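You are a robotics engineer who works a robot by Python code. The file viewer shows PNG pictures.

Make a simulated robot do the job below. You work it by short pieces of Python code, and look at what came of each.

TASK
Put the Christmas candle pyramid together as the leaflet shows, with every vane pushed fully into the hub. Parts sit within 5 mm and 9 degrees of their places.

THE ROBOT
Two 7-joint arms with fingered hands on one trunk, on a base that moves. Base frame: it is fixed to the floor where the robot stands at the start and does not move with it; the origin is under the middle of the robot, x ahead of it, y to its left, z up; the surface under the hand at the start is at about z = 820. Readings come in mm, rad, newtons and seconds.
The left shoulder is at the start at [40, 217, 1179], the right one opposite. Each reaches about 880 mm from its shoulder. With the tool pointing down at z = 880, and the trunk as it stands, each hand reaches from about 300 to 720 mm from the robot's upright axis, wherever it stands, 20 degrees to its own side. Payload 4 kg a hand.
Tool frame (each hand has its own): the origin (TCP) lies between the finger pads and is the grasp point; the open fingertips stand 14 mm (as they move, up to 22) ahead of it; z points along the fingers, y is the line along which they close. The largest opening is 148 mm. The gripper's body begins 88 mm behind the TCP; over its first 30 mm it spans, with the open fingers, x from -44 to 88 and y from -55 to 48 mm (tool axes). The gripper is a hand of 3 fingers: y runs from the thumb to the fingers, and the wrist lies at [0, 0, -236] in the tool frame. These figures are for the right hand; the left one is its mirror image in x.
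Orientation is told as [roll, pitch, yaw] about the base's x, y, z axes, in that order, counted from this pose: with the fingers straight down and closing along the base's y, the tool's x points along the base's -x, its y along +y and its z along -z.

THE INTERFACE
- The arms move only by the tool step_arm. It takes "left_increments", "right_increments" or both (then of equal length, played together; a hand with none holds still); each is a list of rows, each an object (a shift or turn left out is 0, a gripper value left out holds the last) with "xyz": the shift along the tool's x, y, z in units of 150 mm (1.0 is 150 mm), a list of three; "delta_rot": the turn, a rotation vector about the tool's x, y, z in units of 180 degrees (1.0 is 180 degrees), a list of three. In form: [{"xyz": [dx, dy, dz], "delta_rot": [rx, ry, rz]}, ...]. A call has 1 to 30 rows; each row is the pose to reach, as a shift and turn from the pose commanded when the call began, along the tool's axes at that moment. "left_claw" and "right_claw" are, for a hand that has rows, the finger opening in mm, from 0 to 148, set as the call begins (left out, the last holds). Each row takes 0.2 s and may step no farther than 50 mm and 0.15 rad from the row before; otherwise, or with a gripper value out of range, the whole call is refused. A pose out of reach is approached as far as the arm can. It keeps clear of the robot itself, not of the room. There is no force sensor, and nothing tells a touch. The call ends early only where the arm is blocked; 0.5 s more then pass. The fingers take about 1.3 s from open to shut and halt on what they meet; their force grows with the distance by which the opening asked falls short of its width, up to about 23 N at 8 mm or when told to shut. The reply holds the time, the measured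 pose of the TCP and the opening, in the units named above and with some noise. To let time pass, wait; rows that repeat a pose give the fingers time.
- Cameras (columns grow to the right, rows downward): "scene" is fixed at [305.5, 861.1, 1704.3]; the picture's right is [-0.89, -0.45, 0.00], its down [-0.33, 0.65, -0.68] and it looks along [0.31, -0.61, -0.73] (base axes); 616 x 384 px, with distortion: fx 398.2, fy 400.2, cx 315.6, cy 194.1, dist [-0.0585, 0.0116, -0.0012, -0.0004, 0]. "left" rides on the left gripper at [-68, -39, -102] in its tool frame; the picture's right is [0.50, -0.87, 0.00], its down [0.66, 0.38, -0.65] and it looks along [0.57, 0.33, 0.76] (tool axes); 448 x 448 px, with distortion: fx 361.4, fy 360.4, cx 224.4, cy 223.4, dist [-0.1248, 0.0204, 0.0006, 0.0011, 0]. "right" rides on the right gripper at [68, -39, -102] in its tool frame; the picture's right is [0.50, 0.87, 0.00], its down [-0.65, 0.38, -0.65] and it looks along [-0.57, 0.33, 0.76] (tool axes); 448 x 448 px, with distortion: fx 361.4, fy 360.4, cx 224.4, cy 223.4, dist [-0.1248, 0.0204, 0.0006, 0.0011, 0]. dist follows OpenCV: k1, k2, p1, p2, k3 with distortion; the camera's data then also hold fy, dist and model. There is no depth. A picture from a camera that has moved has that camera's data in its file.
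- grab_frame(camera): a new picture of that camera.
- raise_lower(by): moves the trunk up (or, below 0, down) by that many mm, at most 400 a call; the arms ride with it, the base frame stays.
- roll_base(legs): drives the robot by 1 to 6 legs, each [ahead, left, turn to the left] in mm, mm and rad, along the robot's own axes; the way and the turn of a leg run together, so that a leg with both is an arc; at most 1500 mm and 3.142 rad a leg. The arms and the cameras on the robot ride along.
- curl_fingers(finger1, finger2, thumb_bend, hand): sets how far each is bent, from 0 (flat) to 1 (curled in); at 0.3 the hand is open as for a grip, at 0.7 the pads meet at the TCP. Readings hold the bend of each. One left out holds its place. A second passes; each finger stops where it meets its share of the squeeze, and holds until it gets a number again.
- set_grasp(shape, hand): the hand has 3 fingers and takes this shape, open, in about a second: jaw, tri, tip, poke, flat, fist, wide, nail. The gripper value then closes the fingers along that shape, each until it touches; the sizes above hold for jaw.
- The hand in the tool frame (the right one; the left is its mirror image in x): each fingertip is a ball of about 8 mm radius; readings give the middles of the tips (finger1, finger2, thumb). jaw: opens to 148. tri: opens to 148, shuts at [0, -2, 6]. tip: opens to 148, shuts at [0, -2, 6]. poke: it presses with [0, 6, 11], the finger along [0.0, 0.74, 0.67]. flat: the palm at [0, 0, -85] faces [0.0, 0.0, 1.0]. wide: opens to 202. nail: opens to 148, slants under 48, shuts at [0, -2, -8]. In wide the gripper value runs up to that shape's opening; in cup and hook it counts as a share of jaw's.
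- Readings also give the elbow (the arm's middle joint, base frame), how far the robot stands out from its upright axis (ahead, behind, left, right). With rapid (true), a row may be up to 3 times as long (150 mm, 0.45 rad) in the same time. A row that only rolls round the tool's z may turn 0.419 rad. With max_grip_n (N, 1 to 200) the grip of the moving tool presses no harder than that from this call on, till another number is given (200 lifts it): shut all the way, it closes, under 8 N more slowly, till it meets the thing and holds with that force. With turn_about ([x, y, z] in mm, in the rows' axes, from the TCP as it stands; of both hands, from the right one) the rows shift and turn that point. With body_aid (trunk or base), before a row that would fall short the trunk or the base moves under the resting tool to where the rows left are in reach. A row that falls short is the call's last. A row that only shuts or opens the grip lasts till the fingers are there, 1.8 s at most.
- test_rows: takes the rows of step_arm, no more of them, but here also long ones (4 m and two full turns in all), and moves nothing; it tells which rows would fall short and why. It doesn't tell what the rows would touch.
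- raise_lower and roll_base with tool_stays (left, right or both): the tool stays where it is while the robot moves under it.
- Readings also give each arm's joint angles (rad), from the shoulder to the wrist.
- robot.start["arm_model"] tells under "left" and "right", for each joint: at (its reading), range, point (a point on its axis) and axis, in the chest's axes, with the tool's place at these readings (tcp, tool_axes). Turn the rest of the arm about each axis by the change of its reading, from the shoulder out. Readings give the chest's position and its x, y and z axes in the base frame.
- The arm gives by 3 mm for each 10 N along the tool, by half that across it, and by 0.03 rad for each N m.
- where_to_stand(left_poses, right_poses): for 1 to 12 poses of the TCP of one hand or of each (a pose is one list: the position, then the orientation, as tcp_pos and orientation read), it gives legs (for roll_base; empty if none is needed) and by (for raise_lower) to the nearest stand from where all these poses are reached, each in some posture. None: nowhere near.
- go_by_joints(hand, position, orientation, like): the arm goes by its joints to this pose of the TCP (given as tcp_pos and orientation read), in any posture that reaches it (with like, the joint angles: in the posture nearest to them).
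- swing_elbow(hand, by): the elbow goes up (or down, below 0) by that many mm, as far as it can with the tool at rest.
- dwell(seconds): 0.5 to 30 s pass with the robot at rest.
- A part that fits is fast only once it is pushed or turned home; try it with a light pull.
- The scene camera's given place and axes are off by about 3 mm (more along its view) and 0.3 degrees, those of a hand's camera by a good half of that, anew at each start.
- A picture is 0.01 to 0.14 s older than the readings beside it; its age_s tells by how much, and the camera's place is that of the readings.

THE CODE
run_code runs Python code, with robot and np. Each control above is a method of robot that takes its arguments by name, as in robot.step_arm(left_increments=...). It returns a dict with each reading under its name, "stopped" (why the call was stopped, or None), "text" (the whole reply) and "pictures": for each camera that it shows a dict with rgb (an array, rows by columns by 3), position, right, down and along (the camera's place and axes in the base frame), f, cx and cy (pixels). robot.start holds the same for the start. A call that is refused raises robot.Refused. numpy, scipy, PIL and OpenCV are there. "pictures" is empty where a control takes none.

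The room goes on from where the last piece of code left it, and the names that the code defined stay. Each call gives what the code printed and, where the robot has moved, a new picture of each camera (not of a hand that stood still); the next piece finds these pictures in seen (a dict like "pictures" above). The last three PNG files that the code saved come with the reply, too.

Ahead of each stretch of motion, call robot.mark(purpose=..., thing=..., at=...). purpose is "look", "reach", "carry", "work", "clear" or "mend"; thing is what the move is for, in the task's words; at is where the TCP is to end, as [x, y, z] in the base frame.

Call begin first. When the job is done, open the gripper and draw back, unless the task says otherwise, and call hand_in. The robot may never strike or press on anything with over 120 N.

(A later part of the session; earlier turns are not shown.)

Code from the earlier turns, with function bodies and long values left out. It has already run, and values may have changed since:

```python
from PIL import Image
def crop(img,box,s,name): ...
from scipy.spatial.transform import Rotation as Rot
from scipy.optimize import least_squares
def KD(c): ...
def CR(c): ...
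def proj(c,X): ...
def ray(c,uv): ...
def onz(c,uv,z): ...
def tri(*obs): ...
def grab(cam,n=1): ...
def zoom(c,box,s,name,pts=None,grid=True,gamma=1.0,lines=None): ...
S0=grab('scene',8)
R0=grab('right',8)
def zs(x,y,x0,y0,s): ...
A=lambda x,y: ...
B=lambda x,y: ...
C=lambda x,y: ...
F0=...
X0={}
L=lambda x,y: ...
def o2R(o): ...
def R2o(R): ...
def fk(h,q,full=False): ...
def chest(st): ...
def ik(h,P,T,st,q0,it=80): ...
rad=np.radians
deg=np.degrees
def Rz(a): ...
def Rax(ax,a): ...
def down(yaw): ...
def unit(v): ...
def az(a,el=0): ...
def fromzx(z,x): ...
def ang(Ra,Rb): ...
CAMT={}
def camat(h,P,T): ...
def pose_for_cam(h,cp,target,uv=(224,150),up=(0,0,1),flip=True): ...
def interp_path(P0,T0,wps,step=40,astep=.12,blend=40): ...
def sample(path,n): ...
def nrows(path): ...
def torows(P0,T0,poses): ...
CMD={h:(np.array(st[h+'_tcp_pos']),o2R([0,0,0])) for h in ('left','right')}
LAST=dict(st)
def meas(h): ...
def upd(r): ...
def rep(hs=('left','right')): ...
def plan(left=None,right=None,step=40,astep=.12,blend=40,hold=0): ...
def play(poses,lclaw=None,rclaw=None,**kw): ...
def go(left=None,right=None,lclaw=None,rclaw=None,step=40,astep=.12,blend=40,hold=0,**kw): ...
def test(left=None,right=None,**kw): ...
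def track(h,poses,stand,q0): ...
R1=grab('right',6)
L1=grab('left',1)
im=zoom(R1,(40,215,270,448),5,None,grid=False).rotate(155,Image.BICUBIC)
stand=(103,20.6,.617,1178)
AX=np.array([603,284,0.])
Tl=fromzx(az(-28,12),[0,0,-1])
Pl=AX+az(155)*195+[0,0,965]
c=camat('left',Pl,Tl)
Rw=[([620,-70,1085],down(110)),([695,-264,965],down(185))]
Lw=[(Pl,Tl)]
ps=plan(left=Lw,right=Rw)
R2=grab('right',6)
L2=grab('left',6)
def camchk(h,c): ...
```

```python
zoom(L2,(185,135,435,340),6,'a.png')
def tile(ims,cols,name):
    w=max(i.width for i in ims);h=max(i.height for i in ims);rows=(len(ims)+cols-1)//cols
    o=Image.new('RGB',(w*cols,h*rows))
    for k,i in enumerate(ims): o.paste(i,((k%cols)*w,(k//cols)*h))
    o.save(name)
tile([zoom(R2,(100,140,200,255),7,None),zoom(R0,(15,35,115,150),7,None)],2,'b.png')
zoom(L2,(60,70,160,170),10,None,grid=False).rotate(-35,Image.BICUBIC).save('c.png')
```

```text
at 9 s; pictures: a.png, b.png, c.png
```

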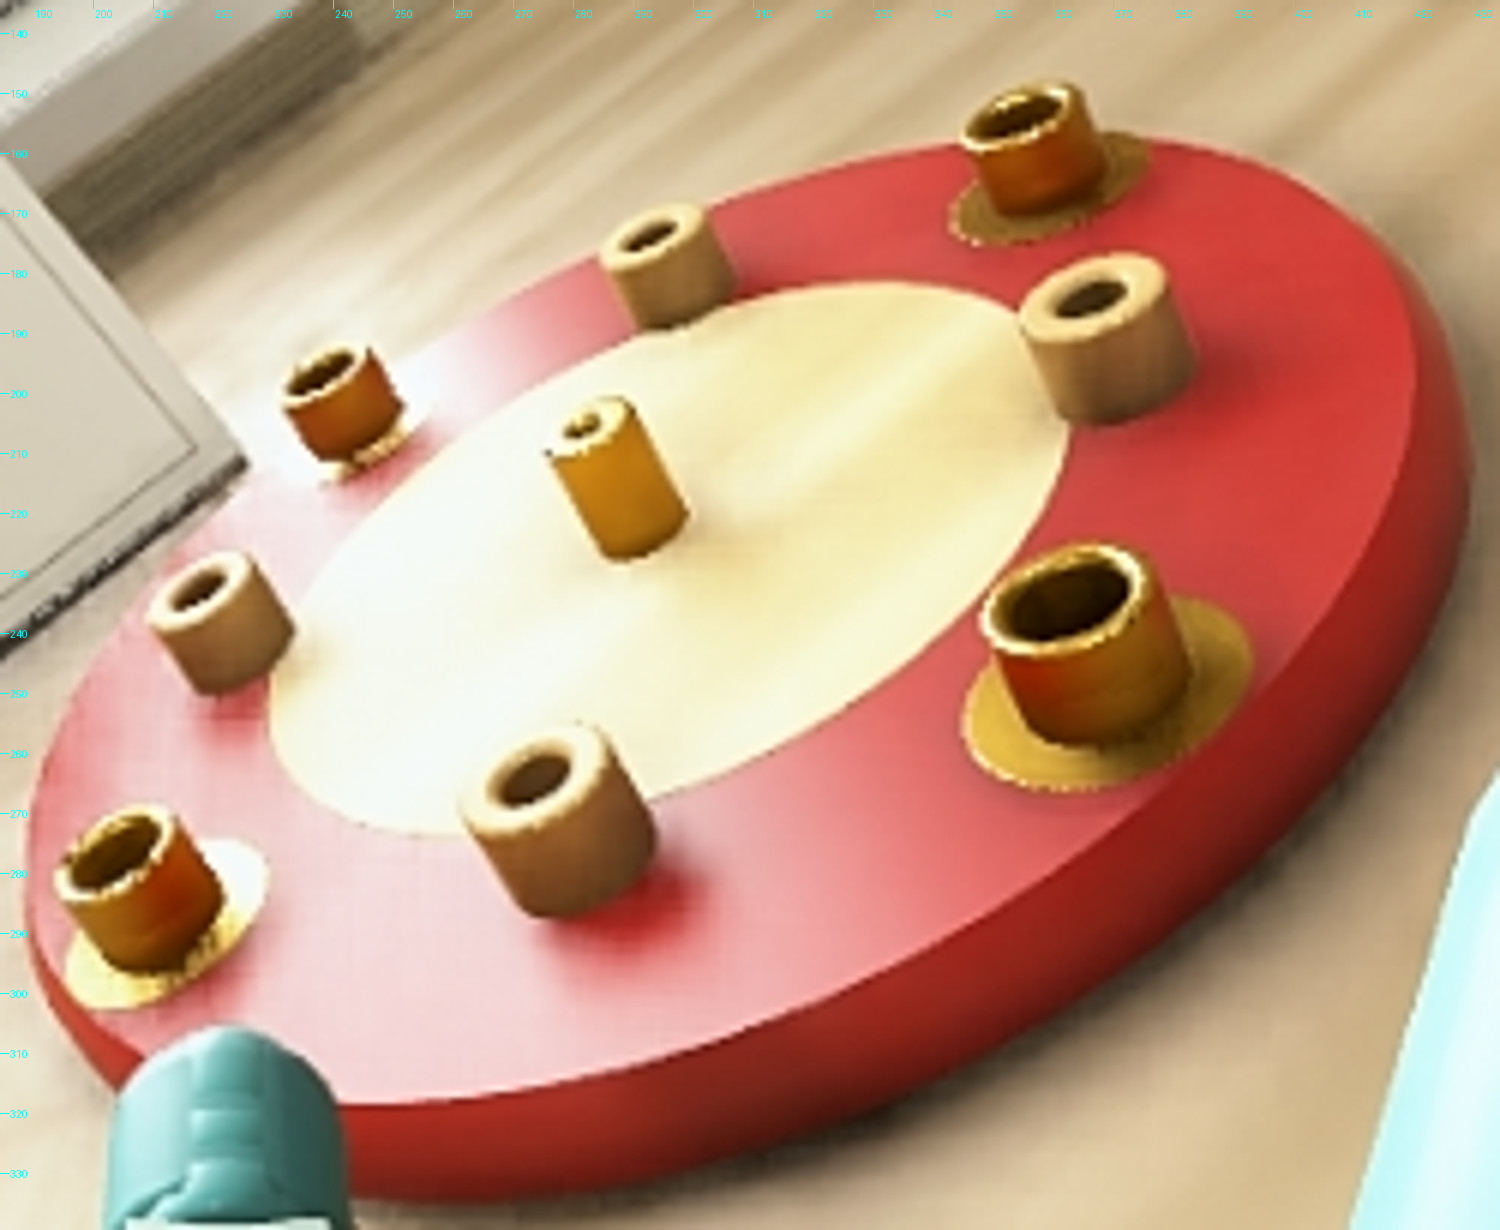

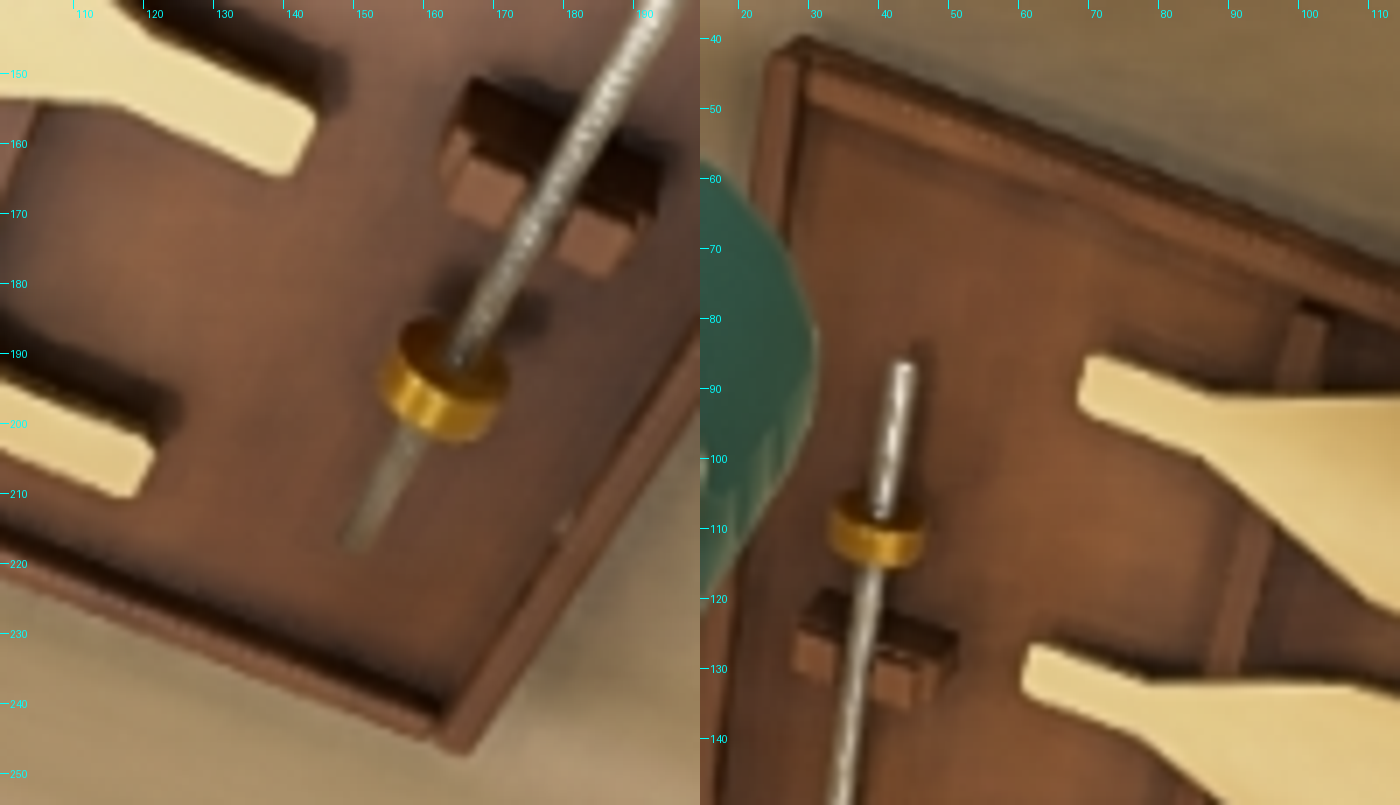

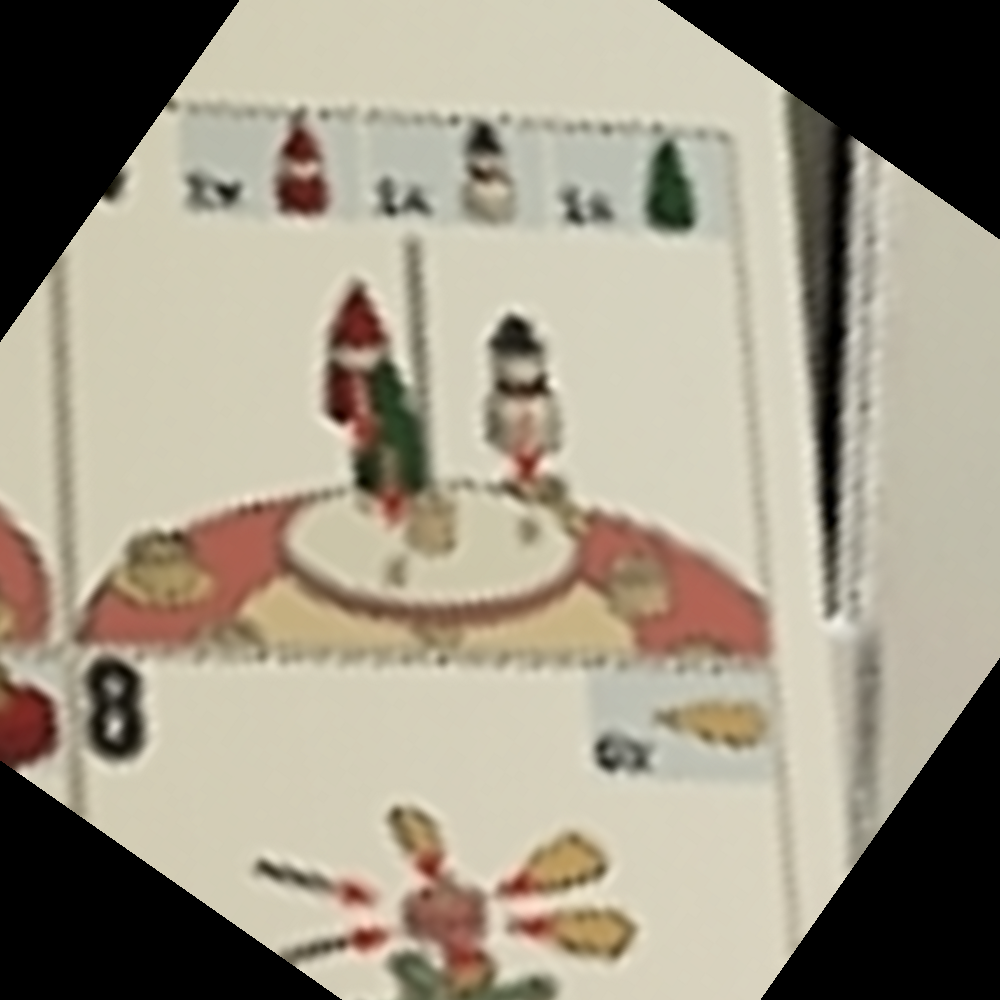

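```python
VIEWS={'S0':('scene',S0),'R0':('right',R0),'R1':('right',R1),'R2':('right',R2),'L2':('left',L2)}
OBS={}
def add(view,f,**kw):
    for k,p in kw.items(): OBS[(view,k)]=np.array(f(*p))
for k,(a,b) in F0.items(): OBS[('S0',k)]=np.array(a); OBS[('R0',k)]=np.array(b)
add('S0',B,cs_c=(888,483),cs_d=(388,678),ps_d=(656,601))
add('S0',L,leafc=(1015,470)); add('R0',C,leafc=(1372,1192))
Z=lambda x0,y0,s:(lambda x,y:zs(x,y,x0,y0,s))
add('R1',Z(110,60,6),bearing=(640,735),ps_a=(738,353),ps_b=(240,640),ps_c=(561,1008),ps_d=(1020,791),cs_a=(328,307),cs_b=(237,926),cs_c=(1107,475),cs_d=(885,1040),leafc=(70,963))
add('L2',Z(185,135,6),bearing=(586,427),ps_a=(1092,297),ps_b=(651,236),ps_c=(199,590),ps_d=(532,778),cs_a=(1021,117),cs_b=(325,372),cs_c=(1066,599),cs_d=(116,851),leafc=(248,460))
add('R2',Z(100,140,7),v2tip=(303,148),v1tip=(145,475),collar=(446,380),shaftbot=(353,545))
add('R0',Z(15,35,7),v1tip=(382,380),v2tip=(326,666),collar=(178,530),shaftbot=(204,365))
add('R2',Z(0,0,3),v3tip=(517,310),v3a=(283,277),v3b=(337,128),v3c=(140,18),v3d=(92,202))
add('R0',C,v3a=(390,550),v3b=(362,640),v3c=(500,693),v3d=(530,592))
add('L2',Z(0,0,3),post4=(1153,32),cand4=(892,197),cand3=(943,183))
def corr(c,m,dv=None):
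    # m: mount correction (rotvec deg, shift mm) in camera axes; dv: per-view correction in world axes
    W=CR(c); c2=dict(c); pos=c['position']+W.T@m[3:]; W=Rot.from_rotvec(rad(m[:3])).as_matrix()@W
    if dv is not None: pos=pos+dv[3:]; W=W@Rot.from_rotvec(rad(dv[:3])).as_matrix().T
    c2['position']=pos; c2['right'],c2['down'],c2['along']=W; return c2
def basepts(b):
    cx,cy,ph,rp,rc,zb,zp,zc=b; o={'bearing':np.array([cx,cy,zb])}
    for i,k in enumerate('abcd'): o['ps_'+k]=np.array([cx,cy,zp])+rp*az(ph-135+90*i)
    for i,k in enumerate('abdc'): o['cs_'+k]=np.array([cx,cy,zc])+rc*az(ph-90+90*i)
    return o
MOUNT={k:np.zeros(6) for k in('scene','right','left')}; BASE=np.array([603,284,7,78,100,860,854,854.]); PTS={}; DV={}
def BA(sv=(.08,.5),verbose=True):
    global BASE
    bp=basepts(BASE); names=sorted({k for v,k in OBS if k not in bp and sum(1 for (v2,k2) in OBS if k2==k)>1})
    for k in names:
        if k not in PTS: PTS[k]=tri(*[(VIEWS[v][1],p) for (v,k2),p in OBS.items() if k2==k])[0]
    vs=[v for v in VIEWS if VIEWS[v][0]!='scene']; cams=['scene','right','left']
    x0=np.r_[np.concatenate([MOUNT[c] for c in cams]),BASE,np.concatenate([DV.get(v,np.zeros(6)) for v in vs]),np.concatenate([PTS[k] for k in names])]
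    byv={v:[(k,p) for (v2,k),p in OBS.items() if v2==v and (k in names or k in bp)] for v in VIEWS}
    def unpack(x):
        M={c:x[6*i:6*i+6] for i,c in enumerate(cams)}; b=x[18:26]; D={v:x[26+6*i:32+6*i] for i,v in enumerate(vs)}
        Pp=dict(zip(names,x[26+6*len(vs):].reshape(-1,3))); Pp.update(basepts(b)); return M,b,D,Pp
    def res(x,split=False):
        M,b,D,Pp=unpack(x); r=[];per={}
        for v,(cam,c) in VIEWS.items():
            if not byv[v]: continue
            e=np.atleast_2d(proj(corr(c,M[cam],D.get(v)),[Pp[k] for k,p in byv[v]]))-np.array([p for k,p in byv[v]]); per[v]=e; r.append(e.ravel()/.35)
        if split: return per
        r+= [M['scene']/[.3,.3,.3,3,3,5]]+[M[c]/[.2,.2,.2,1.8,1.8,2.5] for c in('right','left')]
        r+= [D[v]/np.repeat(sv,3) for v in vs]
        return np.concatenate(r)
    s=least_squares(res,x0,loss='soft_l1',f_scale=2,x_scale='jac')
    M,BASE,D,Pp=unpack(s.x); MOUNT.update(M); DV.update(D); PTS.update(Pp)
    sd=np.sqrt(np.diag(np.linalg.inv(s.jac.T@s.jac)))
    if verbose:
        for i,c in enumerate(cams): print(c,M[c],'+-',sd[6*i:6*i+6])
        print('base',BASE,'+-',sd[18:26]); per=res(s.x,True)
        for v in per: print(v,'rms',np.sqrt((per[v]**2).mean()).round(2),'dv',D.get(v),[(k,e.round(1).tolist()) for (k,p),e in zip(byv[v],per[v]) if abs(e).max()>1])
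def cc(v): return corr(VIEWS[v][1],MOUNT[VIEWS[v][0]],DV.get(v))
BA()
for k in PTS: print(k,PTS[k])
```

```text
scene [ 0.33  0.14  0.24 -0.08  2.1   4.34] +- [0.12 0.11 0.13 2.47 2.39 3.45]
right [ 0.14  0.03 -0.19 -0.73  1.34 -3.19] +- [0.12 0.12 0.11 0.88 1.23 1.37]
left [-0.   -0.12  0.05 -0.37  1.61  0.27] +- [0.12 0.13 0.11 1.2  1.54 1.38]
base [605.25 291.59   6.87  78.32 100.2  859.01 852.72 852.83] +- [0.88 0.91 0.12 0.27 0.33 1.78 1.77 1.77]
S0 rms 0.21 dv None []
R0 rms 0.24 dv [ 0.05 -0.04  0.    0.24  0.04  0.48] [('v3b', [1.1, 0.4])]
R1 rms 0.2 dv [-0.01 -0.   -0.   -0.18 -0.18  0.04] []
R2 rms 0.14 dv [ 0.01 -0.02 -0.03 -0.05  0.04 -0.35] []
L2 rms 0.17 dv [-0.01  0.01 -0.01 -0.01  0.09 -0.08] []
cand3 [839.66  55.9  919.13]
cand4 [887.63  59.46 919.15]
collar [ 594.61 -277.87  840.25]
crossboss [606.28 -70.82 854.07]
crossh1 [ 666.01 -120.72  835.54]
crossh2 [ 555.98 -130.83  835.47]
disc [ 889.82 -130.05  851.29]
leafc [766.38 316.32 821.62]
peg1 [ 861.   -151.08  840.27]
peg2 [ 920.87 -145.69  839.91]
peg3 [886.1  -95.4  840.87]
post1 [537.17  28.36 954.74]
post2 [583.94  32.83 954.41]
post3 [630.89  36.81 954.84]
post4 [677.56  41.04 955.04]
shaftbot [ 566.21 -280.5   839.92]
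shaftend [ 778.42 -261.28  840.61]
snow [ 742.69 -190.65  873.44]
traycorner [500.78  64.34 827.66]
tree [810.95 -67.22 882.6 ]
v1tip [ 558.07 -255.81  835.61]
v2tip [ 609.94 -251.14  835.5 ]
v3a [ 639.3  -198.31  834.18]
v3b [ 676.16 -195.06  834.74]
v3c [ 674.51 -150.79  834.44]
v3d [ 632.49 -154.68  834.65]
v3tip [ 662.37 -246.5   835.44]
v4tip [ 816.99 -231.78  837.13]
v6tip [886.75 -68.51 828.6 ]
bearing [605.25 291.59 859.01]
ps_a [556.88 229.98 852.72]
ps_b [666.86 243.23 852.72]
ps_c [653.61 353.2  852.72]
ps_d [543.64 339.95 852.72]
cs_a [617.23 192.11 852.83]
cs_b [704.73 303.57 852.83]
cs_d [593.26 391.07 852.83]
cs_c [505.77 279.61 852.83]
at 9 s; pictures: none, as the robot has not moved
```

```python
ph=np.arccos(.7573); s3=np.sqrt(3)/2
Mr=np.array([[.5,s3,0],[-s3*np.cos(ph),.5*np.cos(ph),-np.sin(ph)],[-s3*np.sin(ph),.5*np.sin(ph),np.cos(ph)]])
Ml=np.array([[.5,-s3,0],[s3*np.cos(ph),.5*np.cos(ph),-np.sin(ph)],[s3*np.sin(ph),.5*np.sin(ph),np.cos(ph)]])
CAMT={'right':(np.array([67.55,-39,-102.]),Mr),'left':(np.array([-67.55,-39,-102.]),Ml)}
def toolof(h,c):
    p,M=CAMT[h]; T=CR(c).T@M; return c['position']-T@p,T
NV=[2]
def look(h,n=4,name=None):
    c=grab(h,n); c2=corr(c,MOUNT[h]); c2['raw']=c
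    if h!='scene': c2['P'],c2['T']=toolof(h,c)
    if name: VIEWS[name]=(h,c); globals()[name]=c2
    return c2
def sync(*hs):
    for h in hs or('left','right'):
        P,T=toolof(h,grab(h,1))
        print(h,'true',P,'-cmd',P-CMD[h][0],deg(Rot.from_matrix(T@CMD[h][1].T).as_rotvec()))
        CMD[h]=(P,T)
def vcam(h,P,T): return corr(camat(h,P,T),MOUNT[h])
sync()
print('support2',onz(cc('R2'),(265,18),838),'support1',onz(cc('R2'),(178,168),838),'rail',onz(cc('R2'),(155,30),832),'rim',onz(cc('R2'),(270,90),828))
sd=unit(PTS['shaftend']-PTS['shaftbot']); sd[2]=0
Tg=fromzx([0,0,-1],sd); G=PTS['shaftbot']+134*sd; G[2]=840.2
Pg=G-Tg@np.array([0,-3.7,8]); print(Pg)
robot.mark(purpose='reach',thing='shaft',at=Pg.tolist())
go(right=[(Pg+[0,0,22],Tg)],rclaw=28,step=25); rep(['right']); print(LAST['right_fingertips'],LAST['right_bend'])
sync('right'); look('right',4,'R3')
pts=[proj(R3,R3['P']+R3['T']@np.array(p)) for p in LAST['right_fingertips']]
zoom(R3,(0,0,448,448),3,'a.png',pts=pts+[proj(R3,G),proj(R3,PTS['shaftbot']),proj(R3,PTS['collar']),proj(R3,PTS['v3tip']),proj(R3,PTS['v2tip'])])
```

```text
left true [424.84 365.35 966.45] -cmd [-1.43 -1.06  1.45] [0.21 0.25 0.09]
right true [ 697.31 -266.3   966.93] -cmd [ 2.31 -2.3   1.93] [-0.23  0.14  0.05]
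support2 [ 741.02 -264.46  838.  ] support1 [ 620.86 -276.1   838.  ] rail [ 696.6  -214.07  832.  ] rim [ 705.66 -298.14  828.  ]
[ 700.  -272.1  848.2]
right tcp [ 697.4 -270.8  870.4] err [-2.6  1.3  0.2] rot err [ 0.05  0.06 -0.04] w 47.5 q [1.829, 1.637, -2.039, 1.745, -2.114, 1.63, -1.412]
t 10.4 base [98.4, 18.7, 0.617] chest [101.5, 18.3, 1177.4]
[[24.2, 14.9, 5.8], [-24.6, 13.7, 6.2], [-0.3, -38.3, 5.7]] [0.59, 0.59, 0.54]
right true [ 698.24 -270.46  870.22] -cmd [-1.76  1.64  0.02] [ 0.02  0.12 -0.13]
at 11 s; pictures: scene, right, a.png
```

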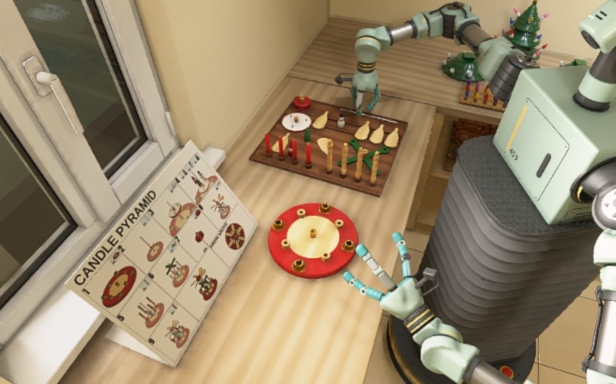

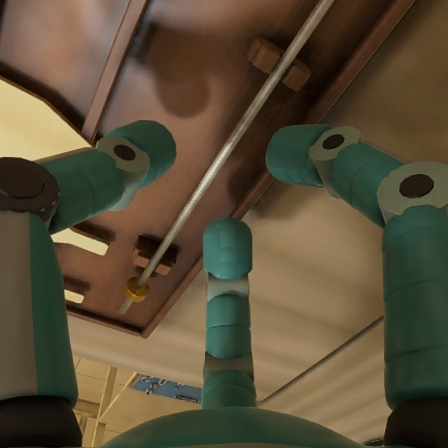

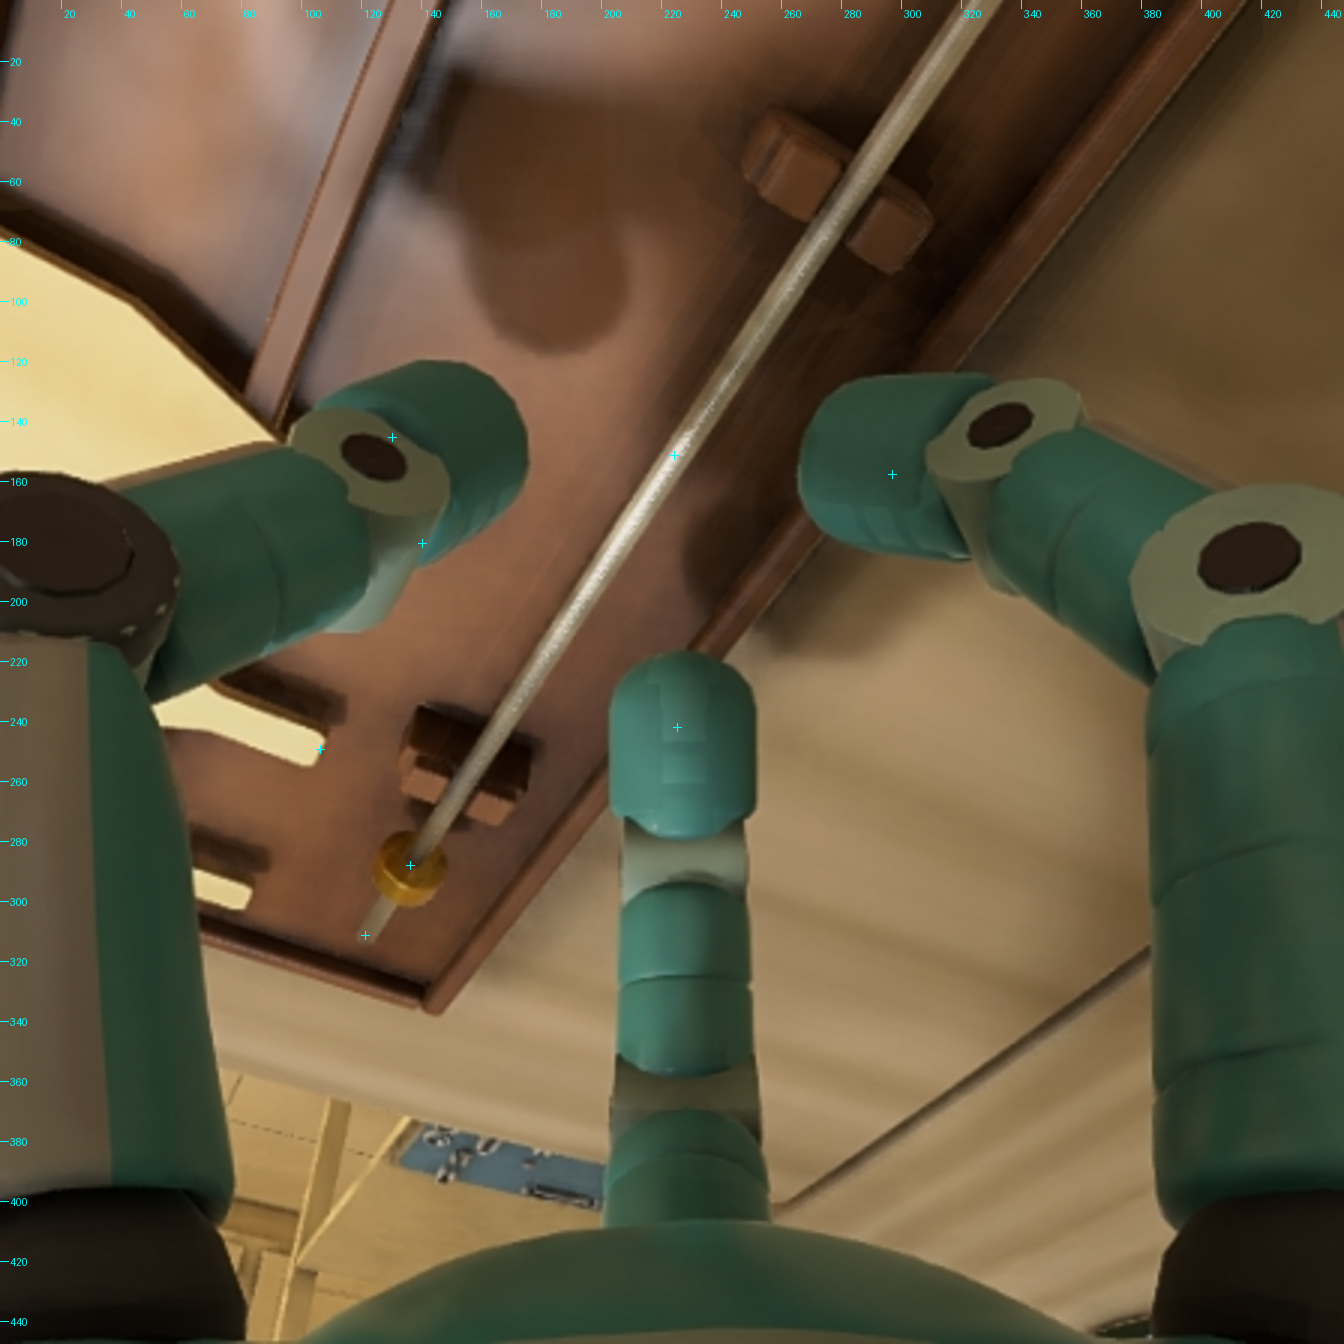

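```python
add('R3',Z(0,0,3),collar=(410,868),shaftbot=(366,938),v2tip=(316,752),v1tip=(249,897))
Pg=G-Tg@np.array([0,-2.5,4])
go(right=[(Pg,Tg)],step=12); rep(['right']); print(LAST['right_fingertips'],LAST['right_bend'])
P,T=toolof('right',grab('right')); print('true',P,P-Pg)
def grip(h,w,n=1,**kw):
    r=upd(robot.step_arm(**{h+'_increments':[{'xyz':[0,0,0]}]*n,h+'_claw':w},**kw))
    print(h,'width',r[h+'_width'],r[h+'_fingertips'],r[h+'_bend'],'t',r['time']); return r
grip('right',0,max_grip_n=20)
look('right',4,'R4'); print(R4['P'])
zoom(R4,(0,0,448,448),3,'a.png',pts=[proj(R4,R4['P']+R4['T']@np.array(p)) for p in LAST['right_fingertips']]+[proj(R4,G),proj(R4,PTS['shaftbot']),proj(R4,PTS['collar'])])
```

```text
right tcp [ 701.  -270.7  844.3] err [1.11 0.2  0.1 ] rot err [ 0.05  0.06 -0.04] w 27.0 q [1.777, 1.611, -2.084, 1.716, -2.063, 1.504, -1.365]
t 12.1 base [98.4, 18.7, 0.617] chest [101.6, 18.4, 1177.4]
[[18.6, 10.7, 5.6], [-19.3, 11.1, 5.8], [0.2, -21.6, 5.6]] [0.63, 0.63, 0.63]
true [ 700.13 -269.64  843.76] [ 0.24  1.26 -0.44]
right width 2.8 [[5.0, 2.5, 4.6], [-4.6, 1.8, 4.8], [0.1, -5.2, 3.6]] [0.71, 0.71, 0.69] t 13.5
[ 699.93 -269.41  843.84]
at 14 s; pictures: scene, right, a.png
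```

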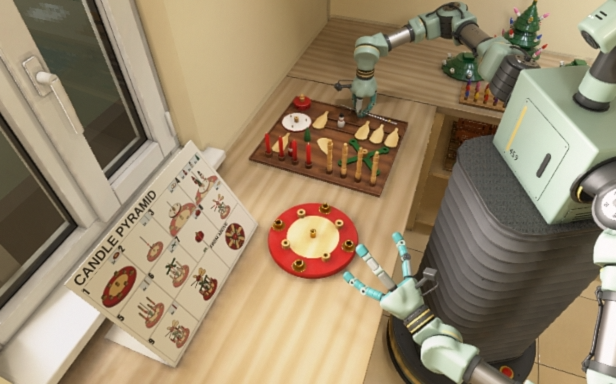

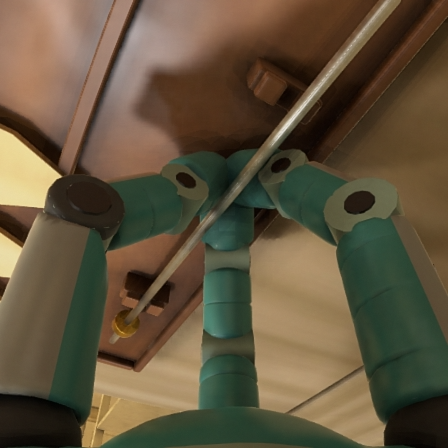

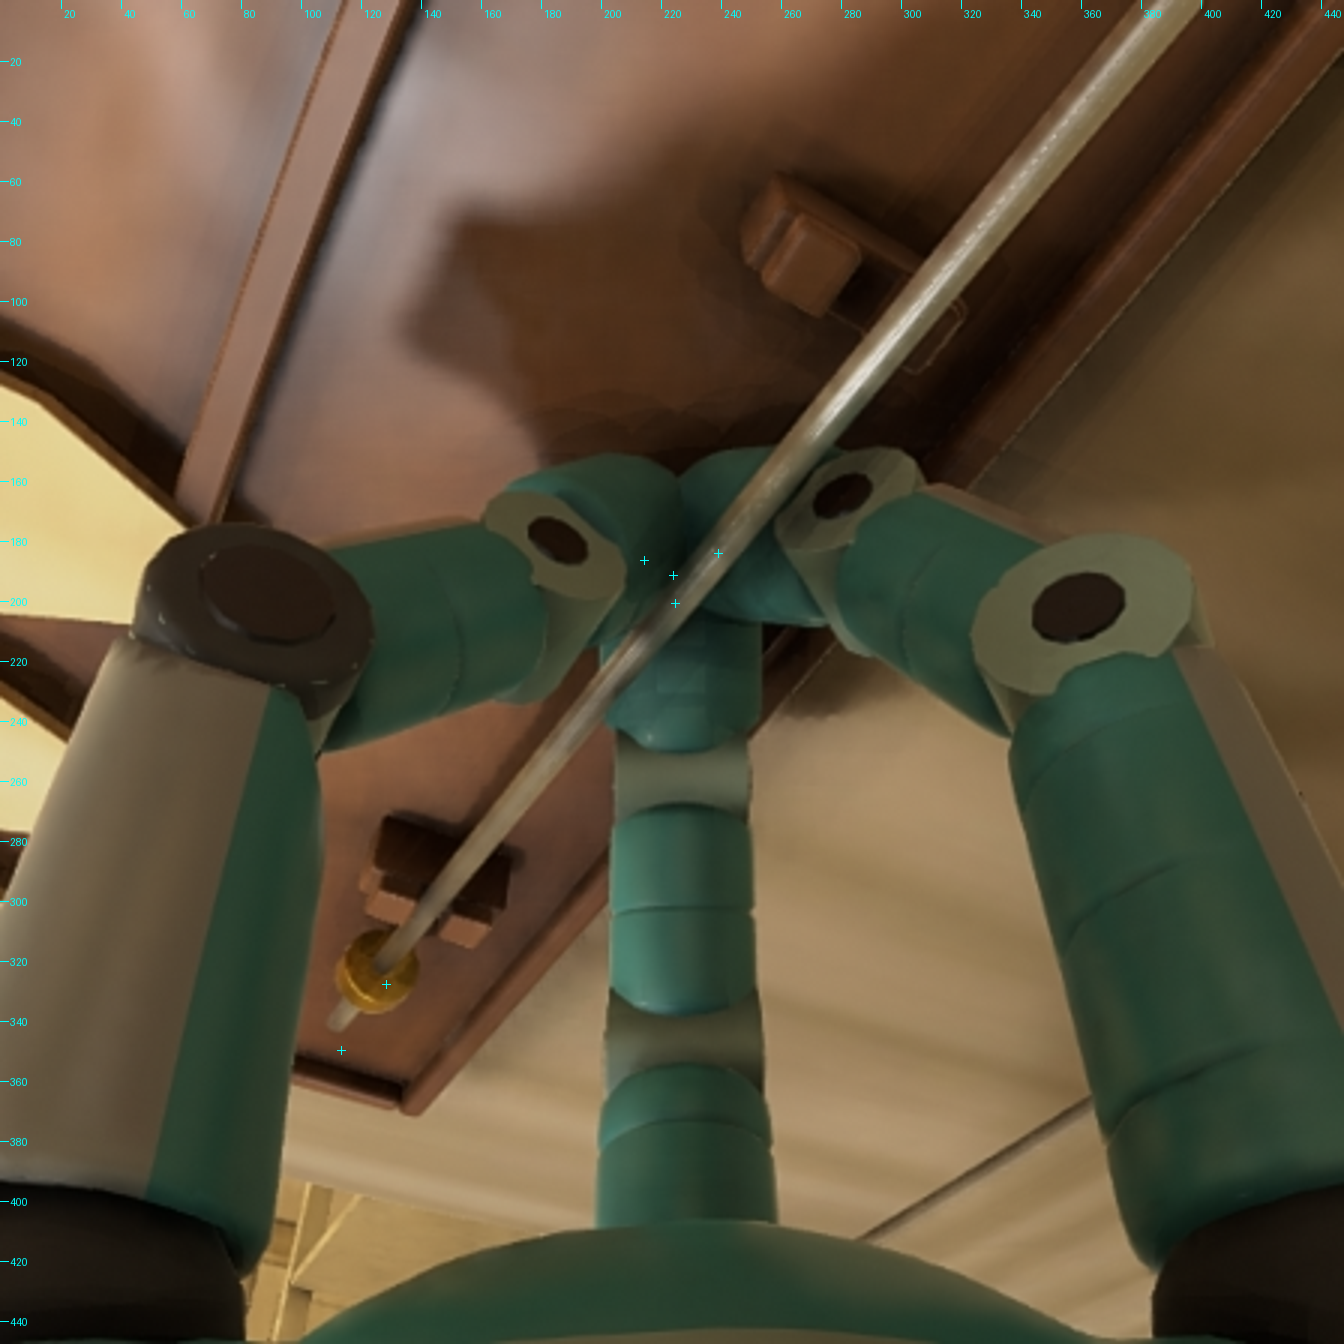

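```python
def toolcam(h): return vcam(h,np.zeros(3),np.eye(3))
TC=toolcam('right')
def onplane(c,uv,p0,n):
    d=ray(c,uv); n=np.array(n,float); return c['position']+d*((np.array(p0)-c['position'])@n)/(d@n)
z3=Z(0,0,3)
for nm,a,side,pts in [('f1 closed',30,-60,[(843,494,8),(1078,607,9.5)]),('th closed',270,0,[(558,541,8),(266,594,11)]),('f1 R3',30,-60,[(1000,425,8),(1250,558,9.5)]),('th R3',270,0,[(374,458,8)])]:
    for x,y,d in pts:
        n=az(side); X=onplane(TC,z3(x,y),n*d,n); print(nm,'r',round(X@az(a),1),'z',round(X[2],1))
from scipy.ndimage import map_coordinates
def profile(c,p,d,half=12,ch=None,w=2):
    p=np.array(p,float);d=unit(d);t=np.arange(-half,half+.01,.25);n=np.array([-d[1],d[0]]);img=c['rgb'].astype(float)
    out=np.mean([[map_coordinates(img[...,k],[(p[1]+t*d[1]+s*n[1]),(p[0]+t*d[0]+s*n[0])],order=1) for k in range(3)] for s in np.arange(-w,w+1)],0).T
    return t,out
for p in [(378,12),(340,55),(300,104),(182,254),(160,281)]:
    t,o=profile(R4,p,(.77,.64),16); g=o[:,1]-0.55*o[:,0]
    m=g>(g.max()*.3+.7*np.median(g[[0,1,2,3,-1,-2,-3,-4]])); a,b=t[m].min(),t[m].max()
    uv=np.array(p)+(a+b)/2*unit((.77,.64)); r1=ray(TC,np.array(p)+a*unit((.77,.64)));r2=ray(TC,np.array(p)+b*unit((.77,.64)))
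    dist=4/np.arccos(r1@r2); print(p,a,b,TC['position']+dist*ray(TC,uv),onplane(TC,uv,[0,-1.5,0],[0,1,0]))
print('bot',onplane(TC,z3(337,1024),[0,-1.5,0],[0,1,0]),'collar',onplane(TC,z3(378,971),[0,-1.5,0],[0,1,0]))
r=robot.test_rows(right_increments=[{'xyz':[0,0,0]}]); print(r['text'])
print(R4['P'],R4['T'])
```

```text
f1 closed r 24.2 z -7.5
f1 closed r 40.7 z -39.5
th closed r 19.3 z -12.6
th closed r 42.9 z -40.7
f1 R3 r 41.5 z -8.2
f1 R3 r 53.5 z -41.8
th R3 r 39.4 z -12.6
(378, 12) -4.5 10.0 [74.76  5.62  2.78] [ 73.72  -1.5  -14.03]
(340, 55) -4.25 11.25 [60.74 -0.64 -9.65] [ 60.9   -1.5  -11.74]
(300, 104) -3.75 10.0 [43.37  0.33 -5.06] [44.49 -1.5  -9.59]
(182, 254) -5.25 4.75 [-30.09  -3.27  -4.42] [-34.81  -1.5    0.43]
(160, 281) -4.5 4.25 [-56.8   -2.29   1.31] [-59.39  -1.5    3.52]
bot [-141.24   -1.5    13.57] collar [-112.8    -1.5    10.64]
every row is in reach
right fingertips at the last pose, as now bent (base frame): [[705.0, -273.0, 839.0], [695.0, -273.0, 840.0], [699.0, -265.0, 840.0]]
[ 699.93 -269.41  843.84] [[ 1.    0.09 -0.  ]
 [ 0.09 -1.   -0.  ]
 [-0.   -0.   -1.  ]]
at 14 s; pictures: scene
```

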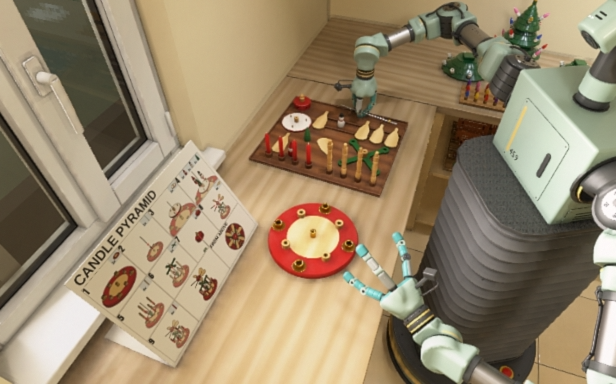

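```python
robot.mark(purpose='mend',thing='shaft',at=Pg.tolist())
grip('right',22,max_grip_n=7)
look('right',6,'R5'); print(R5['P'])
zoom(R5,(90,40,340,370),4,'a.png',pts=[proj(R5,R5['P']+R5['T']@np.array(p)) for p in LAST['right_fingertips']]+[proj(R5,G),proj(R5,PTS['shaftbot']),proj(R5,PTS['collar'])])
```

```text
right width 22.0 [[15.9, 10.3, 6.2], [-16.4, 10.9, 6.1], [-0.3, -19.4, 6.0]] [0.64, 0.64, 0.64] t 14.5
[ 699.93 -269.41  843.84]
at 15 s; pictures: scene, right, a.png
```

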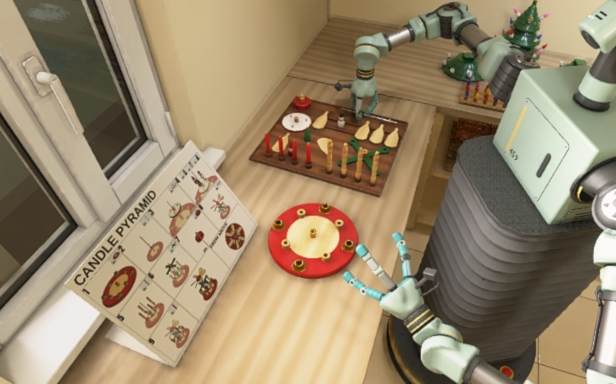

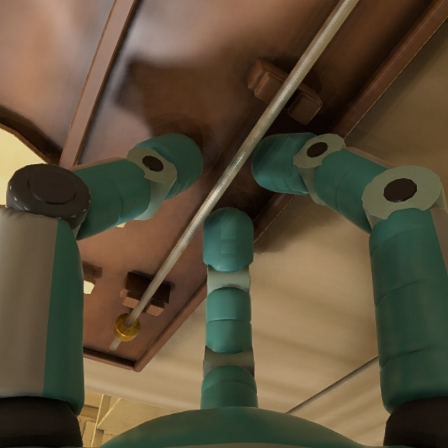

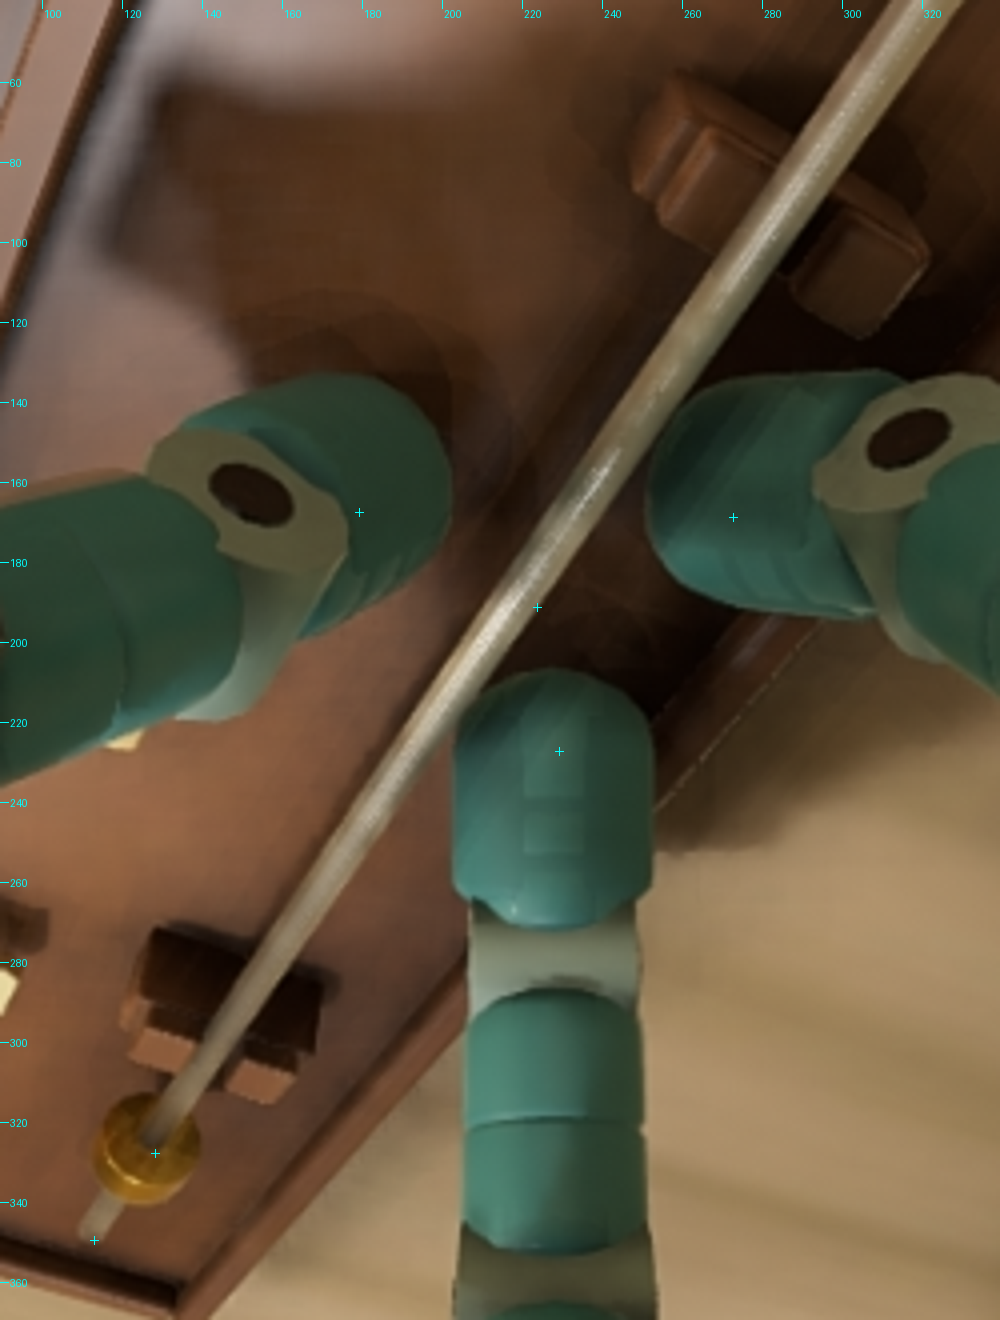

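```python
def nudge(h,d=(0,0,0),Rw=None,about=None,step=8,**kw):
    P,T=CMD[h]; d=np.array(d,float)
    if Rw is not None:
        c=P if about is None else np.array(about); P=c+Rw@(P-c); T=Rw@T
    return go(**{h:[(P+d,T)]},step=step,**kw)
robot.mark(purpose='reach',thing='shaft',at=[700,-271,847.4])
nudge('right',Tg@np.array([0,1.3,-3.6]))
print(toolof('right',grab('right'))[0])
grip('right',4,max_grip_n=7)
look('right',6,'R6'); print(R6['P'])
zoom(R6,(90,40,340,370),4,'a.png',pts=[proj(R6,R6['P']+R6['T']@np.array(p)) for p in LAST['right_fingertips']]+[proj(R6,G),proj(R6,PTS['shaftbot']),proj(R6,PTS['collar'])])
```

```text
[ 699.35 -271.18  847.61]
right width 9.6 [[5.9, 5.0, 3.1], [-7.1, 4.7, 2.5], [-0.7, -9.3, 4.3]] [0.71, 0.71, 0.68] t 16.4
[ 699.37 -271.09  847.9 ]
at 16 s; pictures: scene, right, a.png
```

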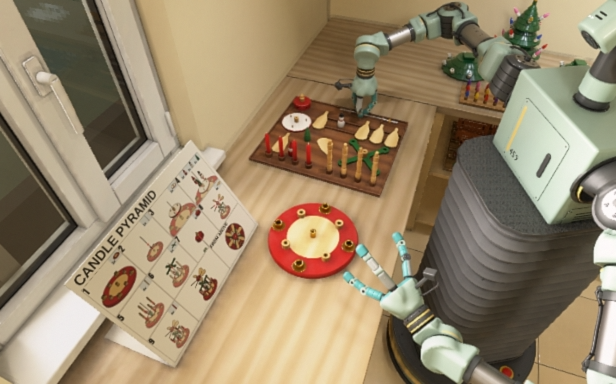

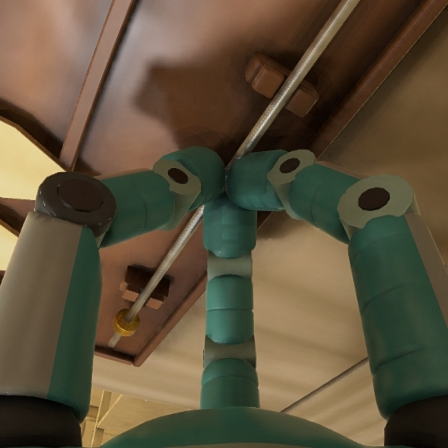

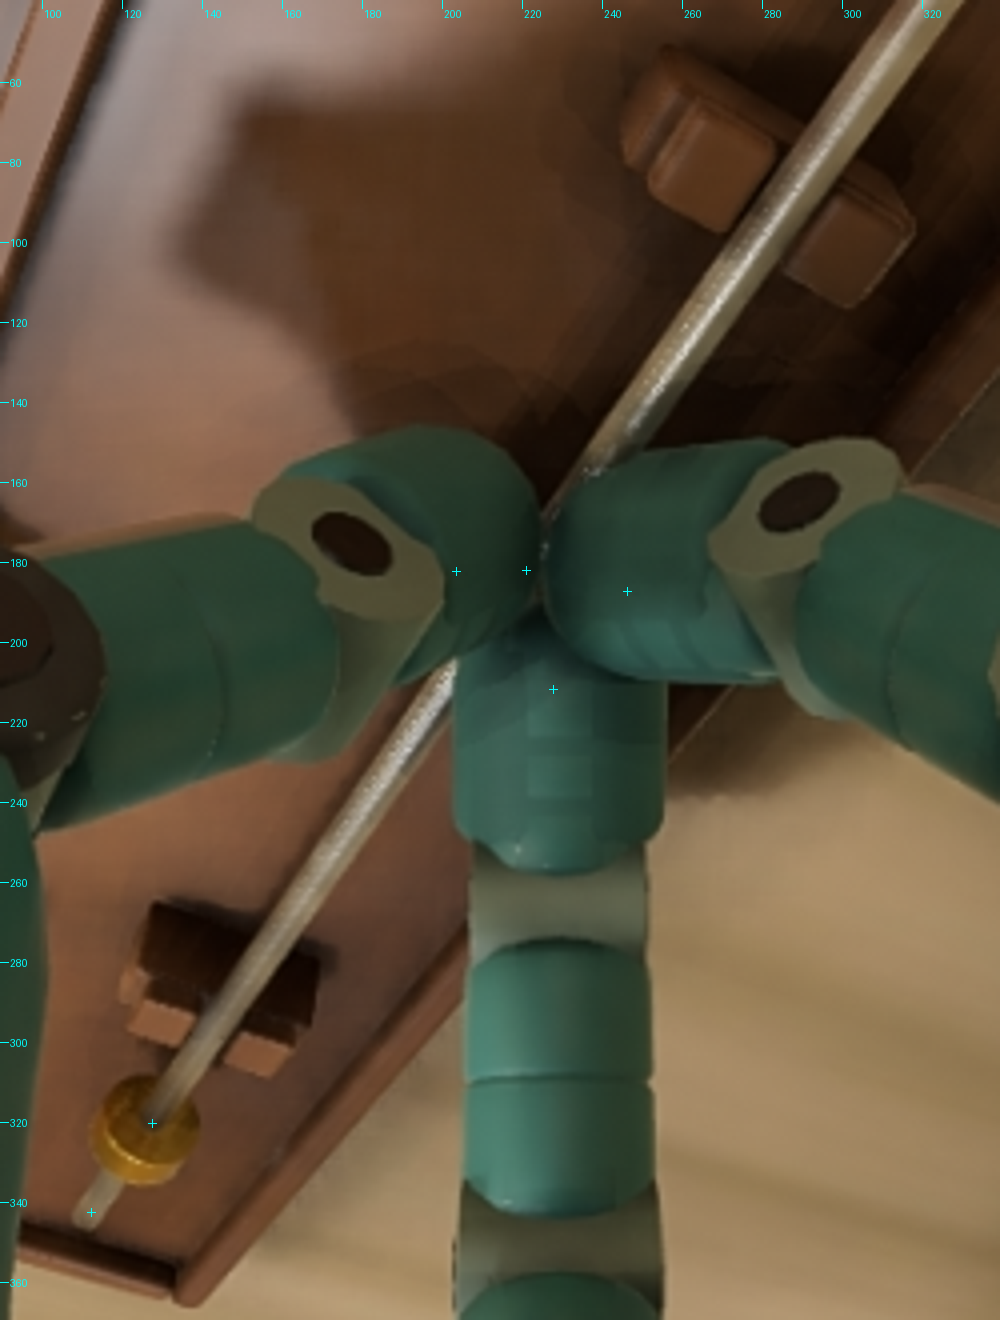

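```python
def curl(h,f1=None,f2=None,th=None):
    a={k:v for k,v in(('finger1',f1),('finger2',f2),('thumb_bend',th)) if v is not None}
    r=upd(robot.curl_fingers(hand=h,**a)); print(h,'width',r[h+'_width'],r[h+'_fingertips'],r[h+'_bend'],'t',r['time']); return r
robot.mark(purpose='mend',thing='shaft',at=[699.5,-271.5,845.7])
curl('right',.655,.655,.645)
nudge('right',Tg@np.array([0,.4,2.0]))
print(toolof('right',grab('right'))[0],LAST['right_fingertips'])
curl('right',.668,.668,.70)
look('right',6,'R7'); print(R7['P'])
zoom(R7,(90,40,340,370),4,'a.png',pts=[proj(R7,R7['P']+R7['T']@np.array(p)) for p in LAST['right_fingertips']]+[proj(R7,G),proj(R7,PTS['shaftbot']),proj(R7,PTS['collar'])])
```

```text
right width 15.5 [[14.8, 8.4, 4.4], [-14.8, 8.1, 6.1], [-0.3, -18.6, 6.5]] [0.65, 0.65, 0.64] t 17.8
[ 699.88 -271.93  845.91] [[14.8, 8.4, 4.4], [-14.8, 8.1, 6.1], [-0.3, -18.6, 6.5]]
right width 6.9 [[13.1, 8.0, 5.7], [-14.0, 8.0, 5.9], [0.6, -8.2, 6.8]] [0.66, 0.66, 0.7] t 19.8
[ 699.85 -270.5   845.98]
at 20 s; pictures: scene, a.png
```

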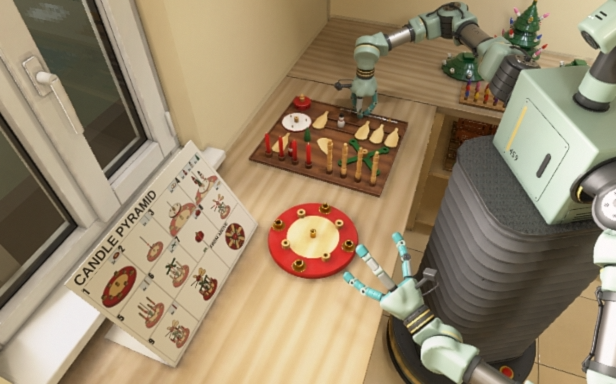

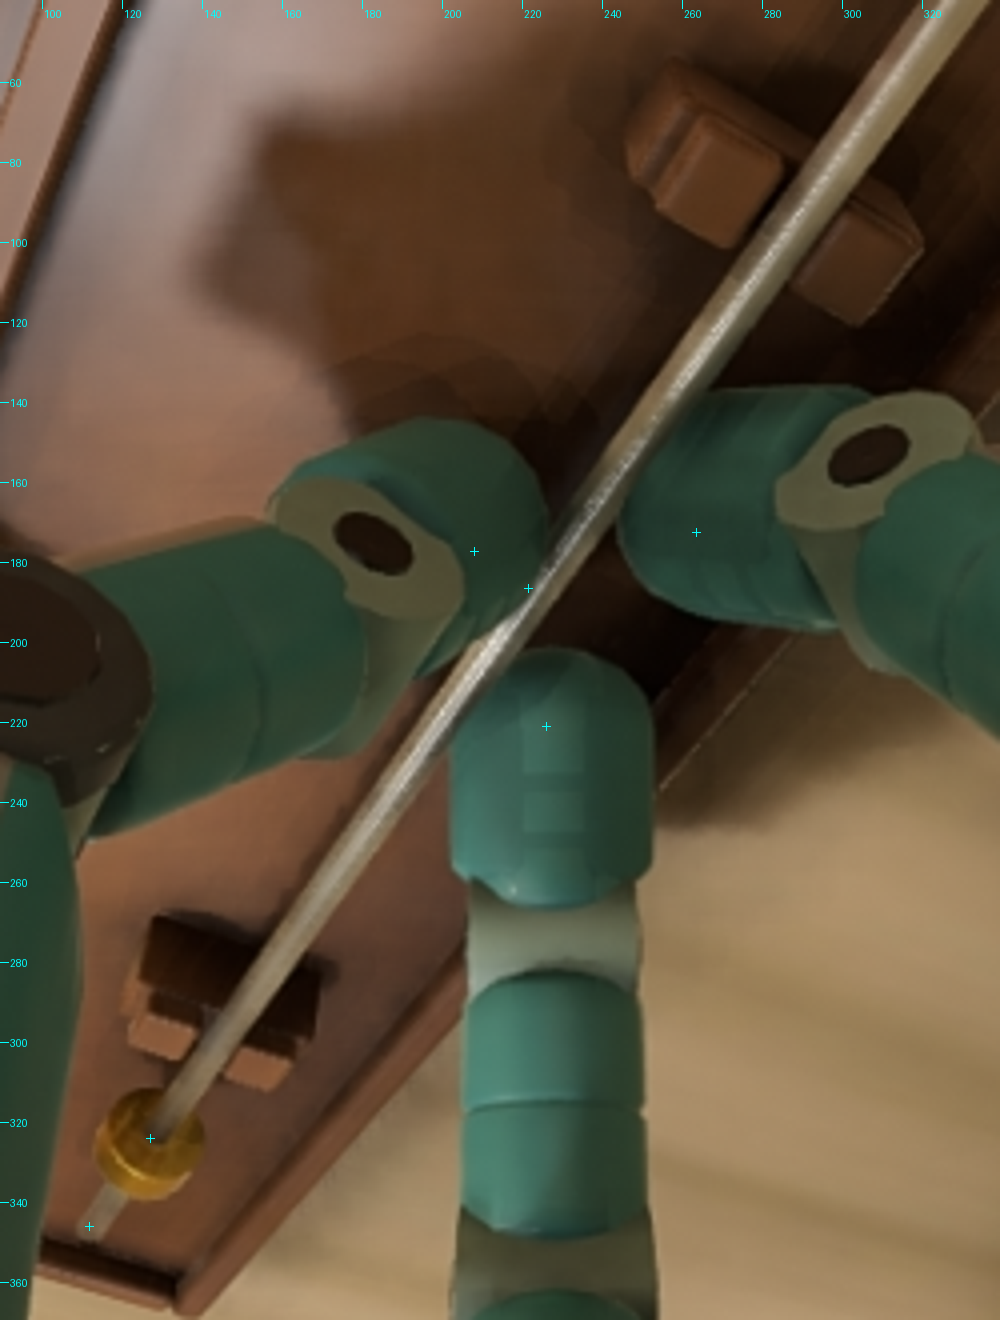

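```python
robot.mark(purpose='carry',thing='shaft',at=[700,-271,886])
nudge('right',[0,0,40],step=8); print(LAST['right_fingertips'],LAST['right_width'])
look('right',6,'R8'); print(R8['P'])
zoom(R8,(60,0,380,380),3,'a.png')
```

```text
[[12.8, 7.5, 5.5], [-13.3, 8.1, 6.6], [0.1, -7.8, 6.5]] 5.3
[ 699.37 -272.18  885.25]
at 22 s; pictures: scene, right, a.png
```

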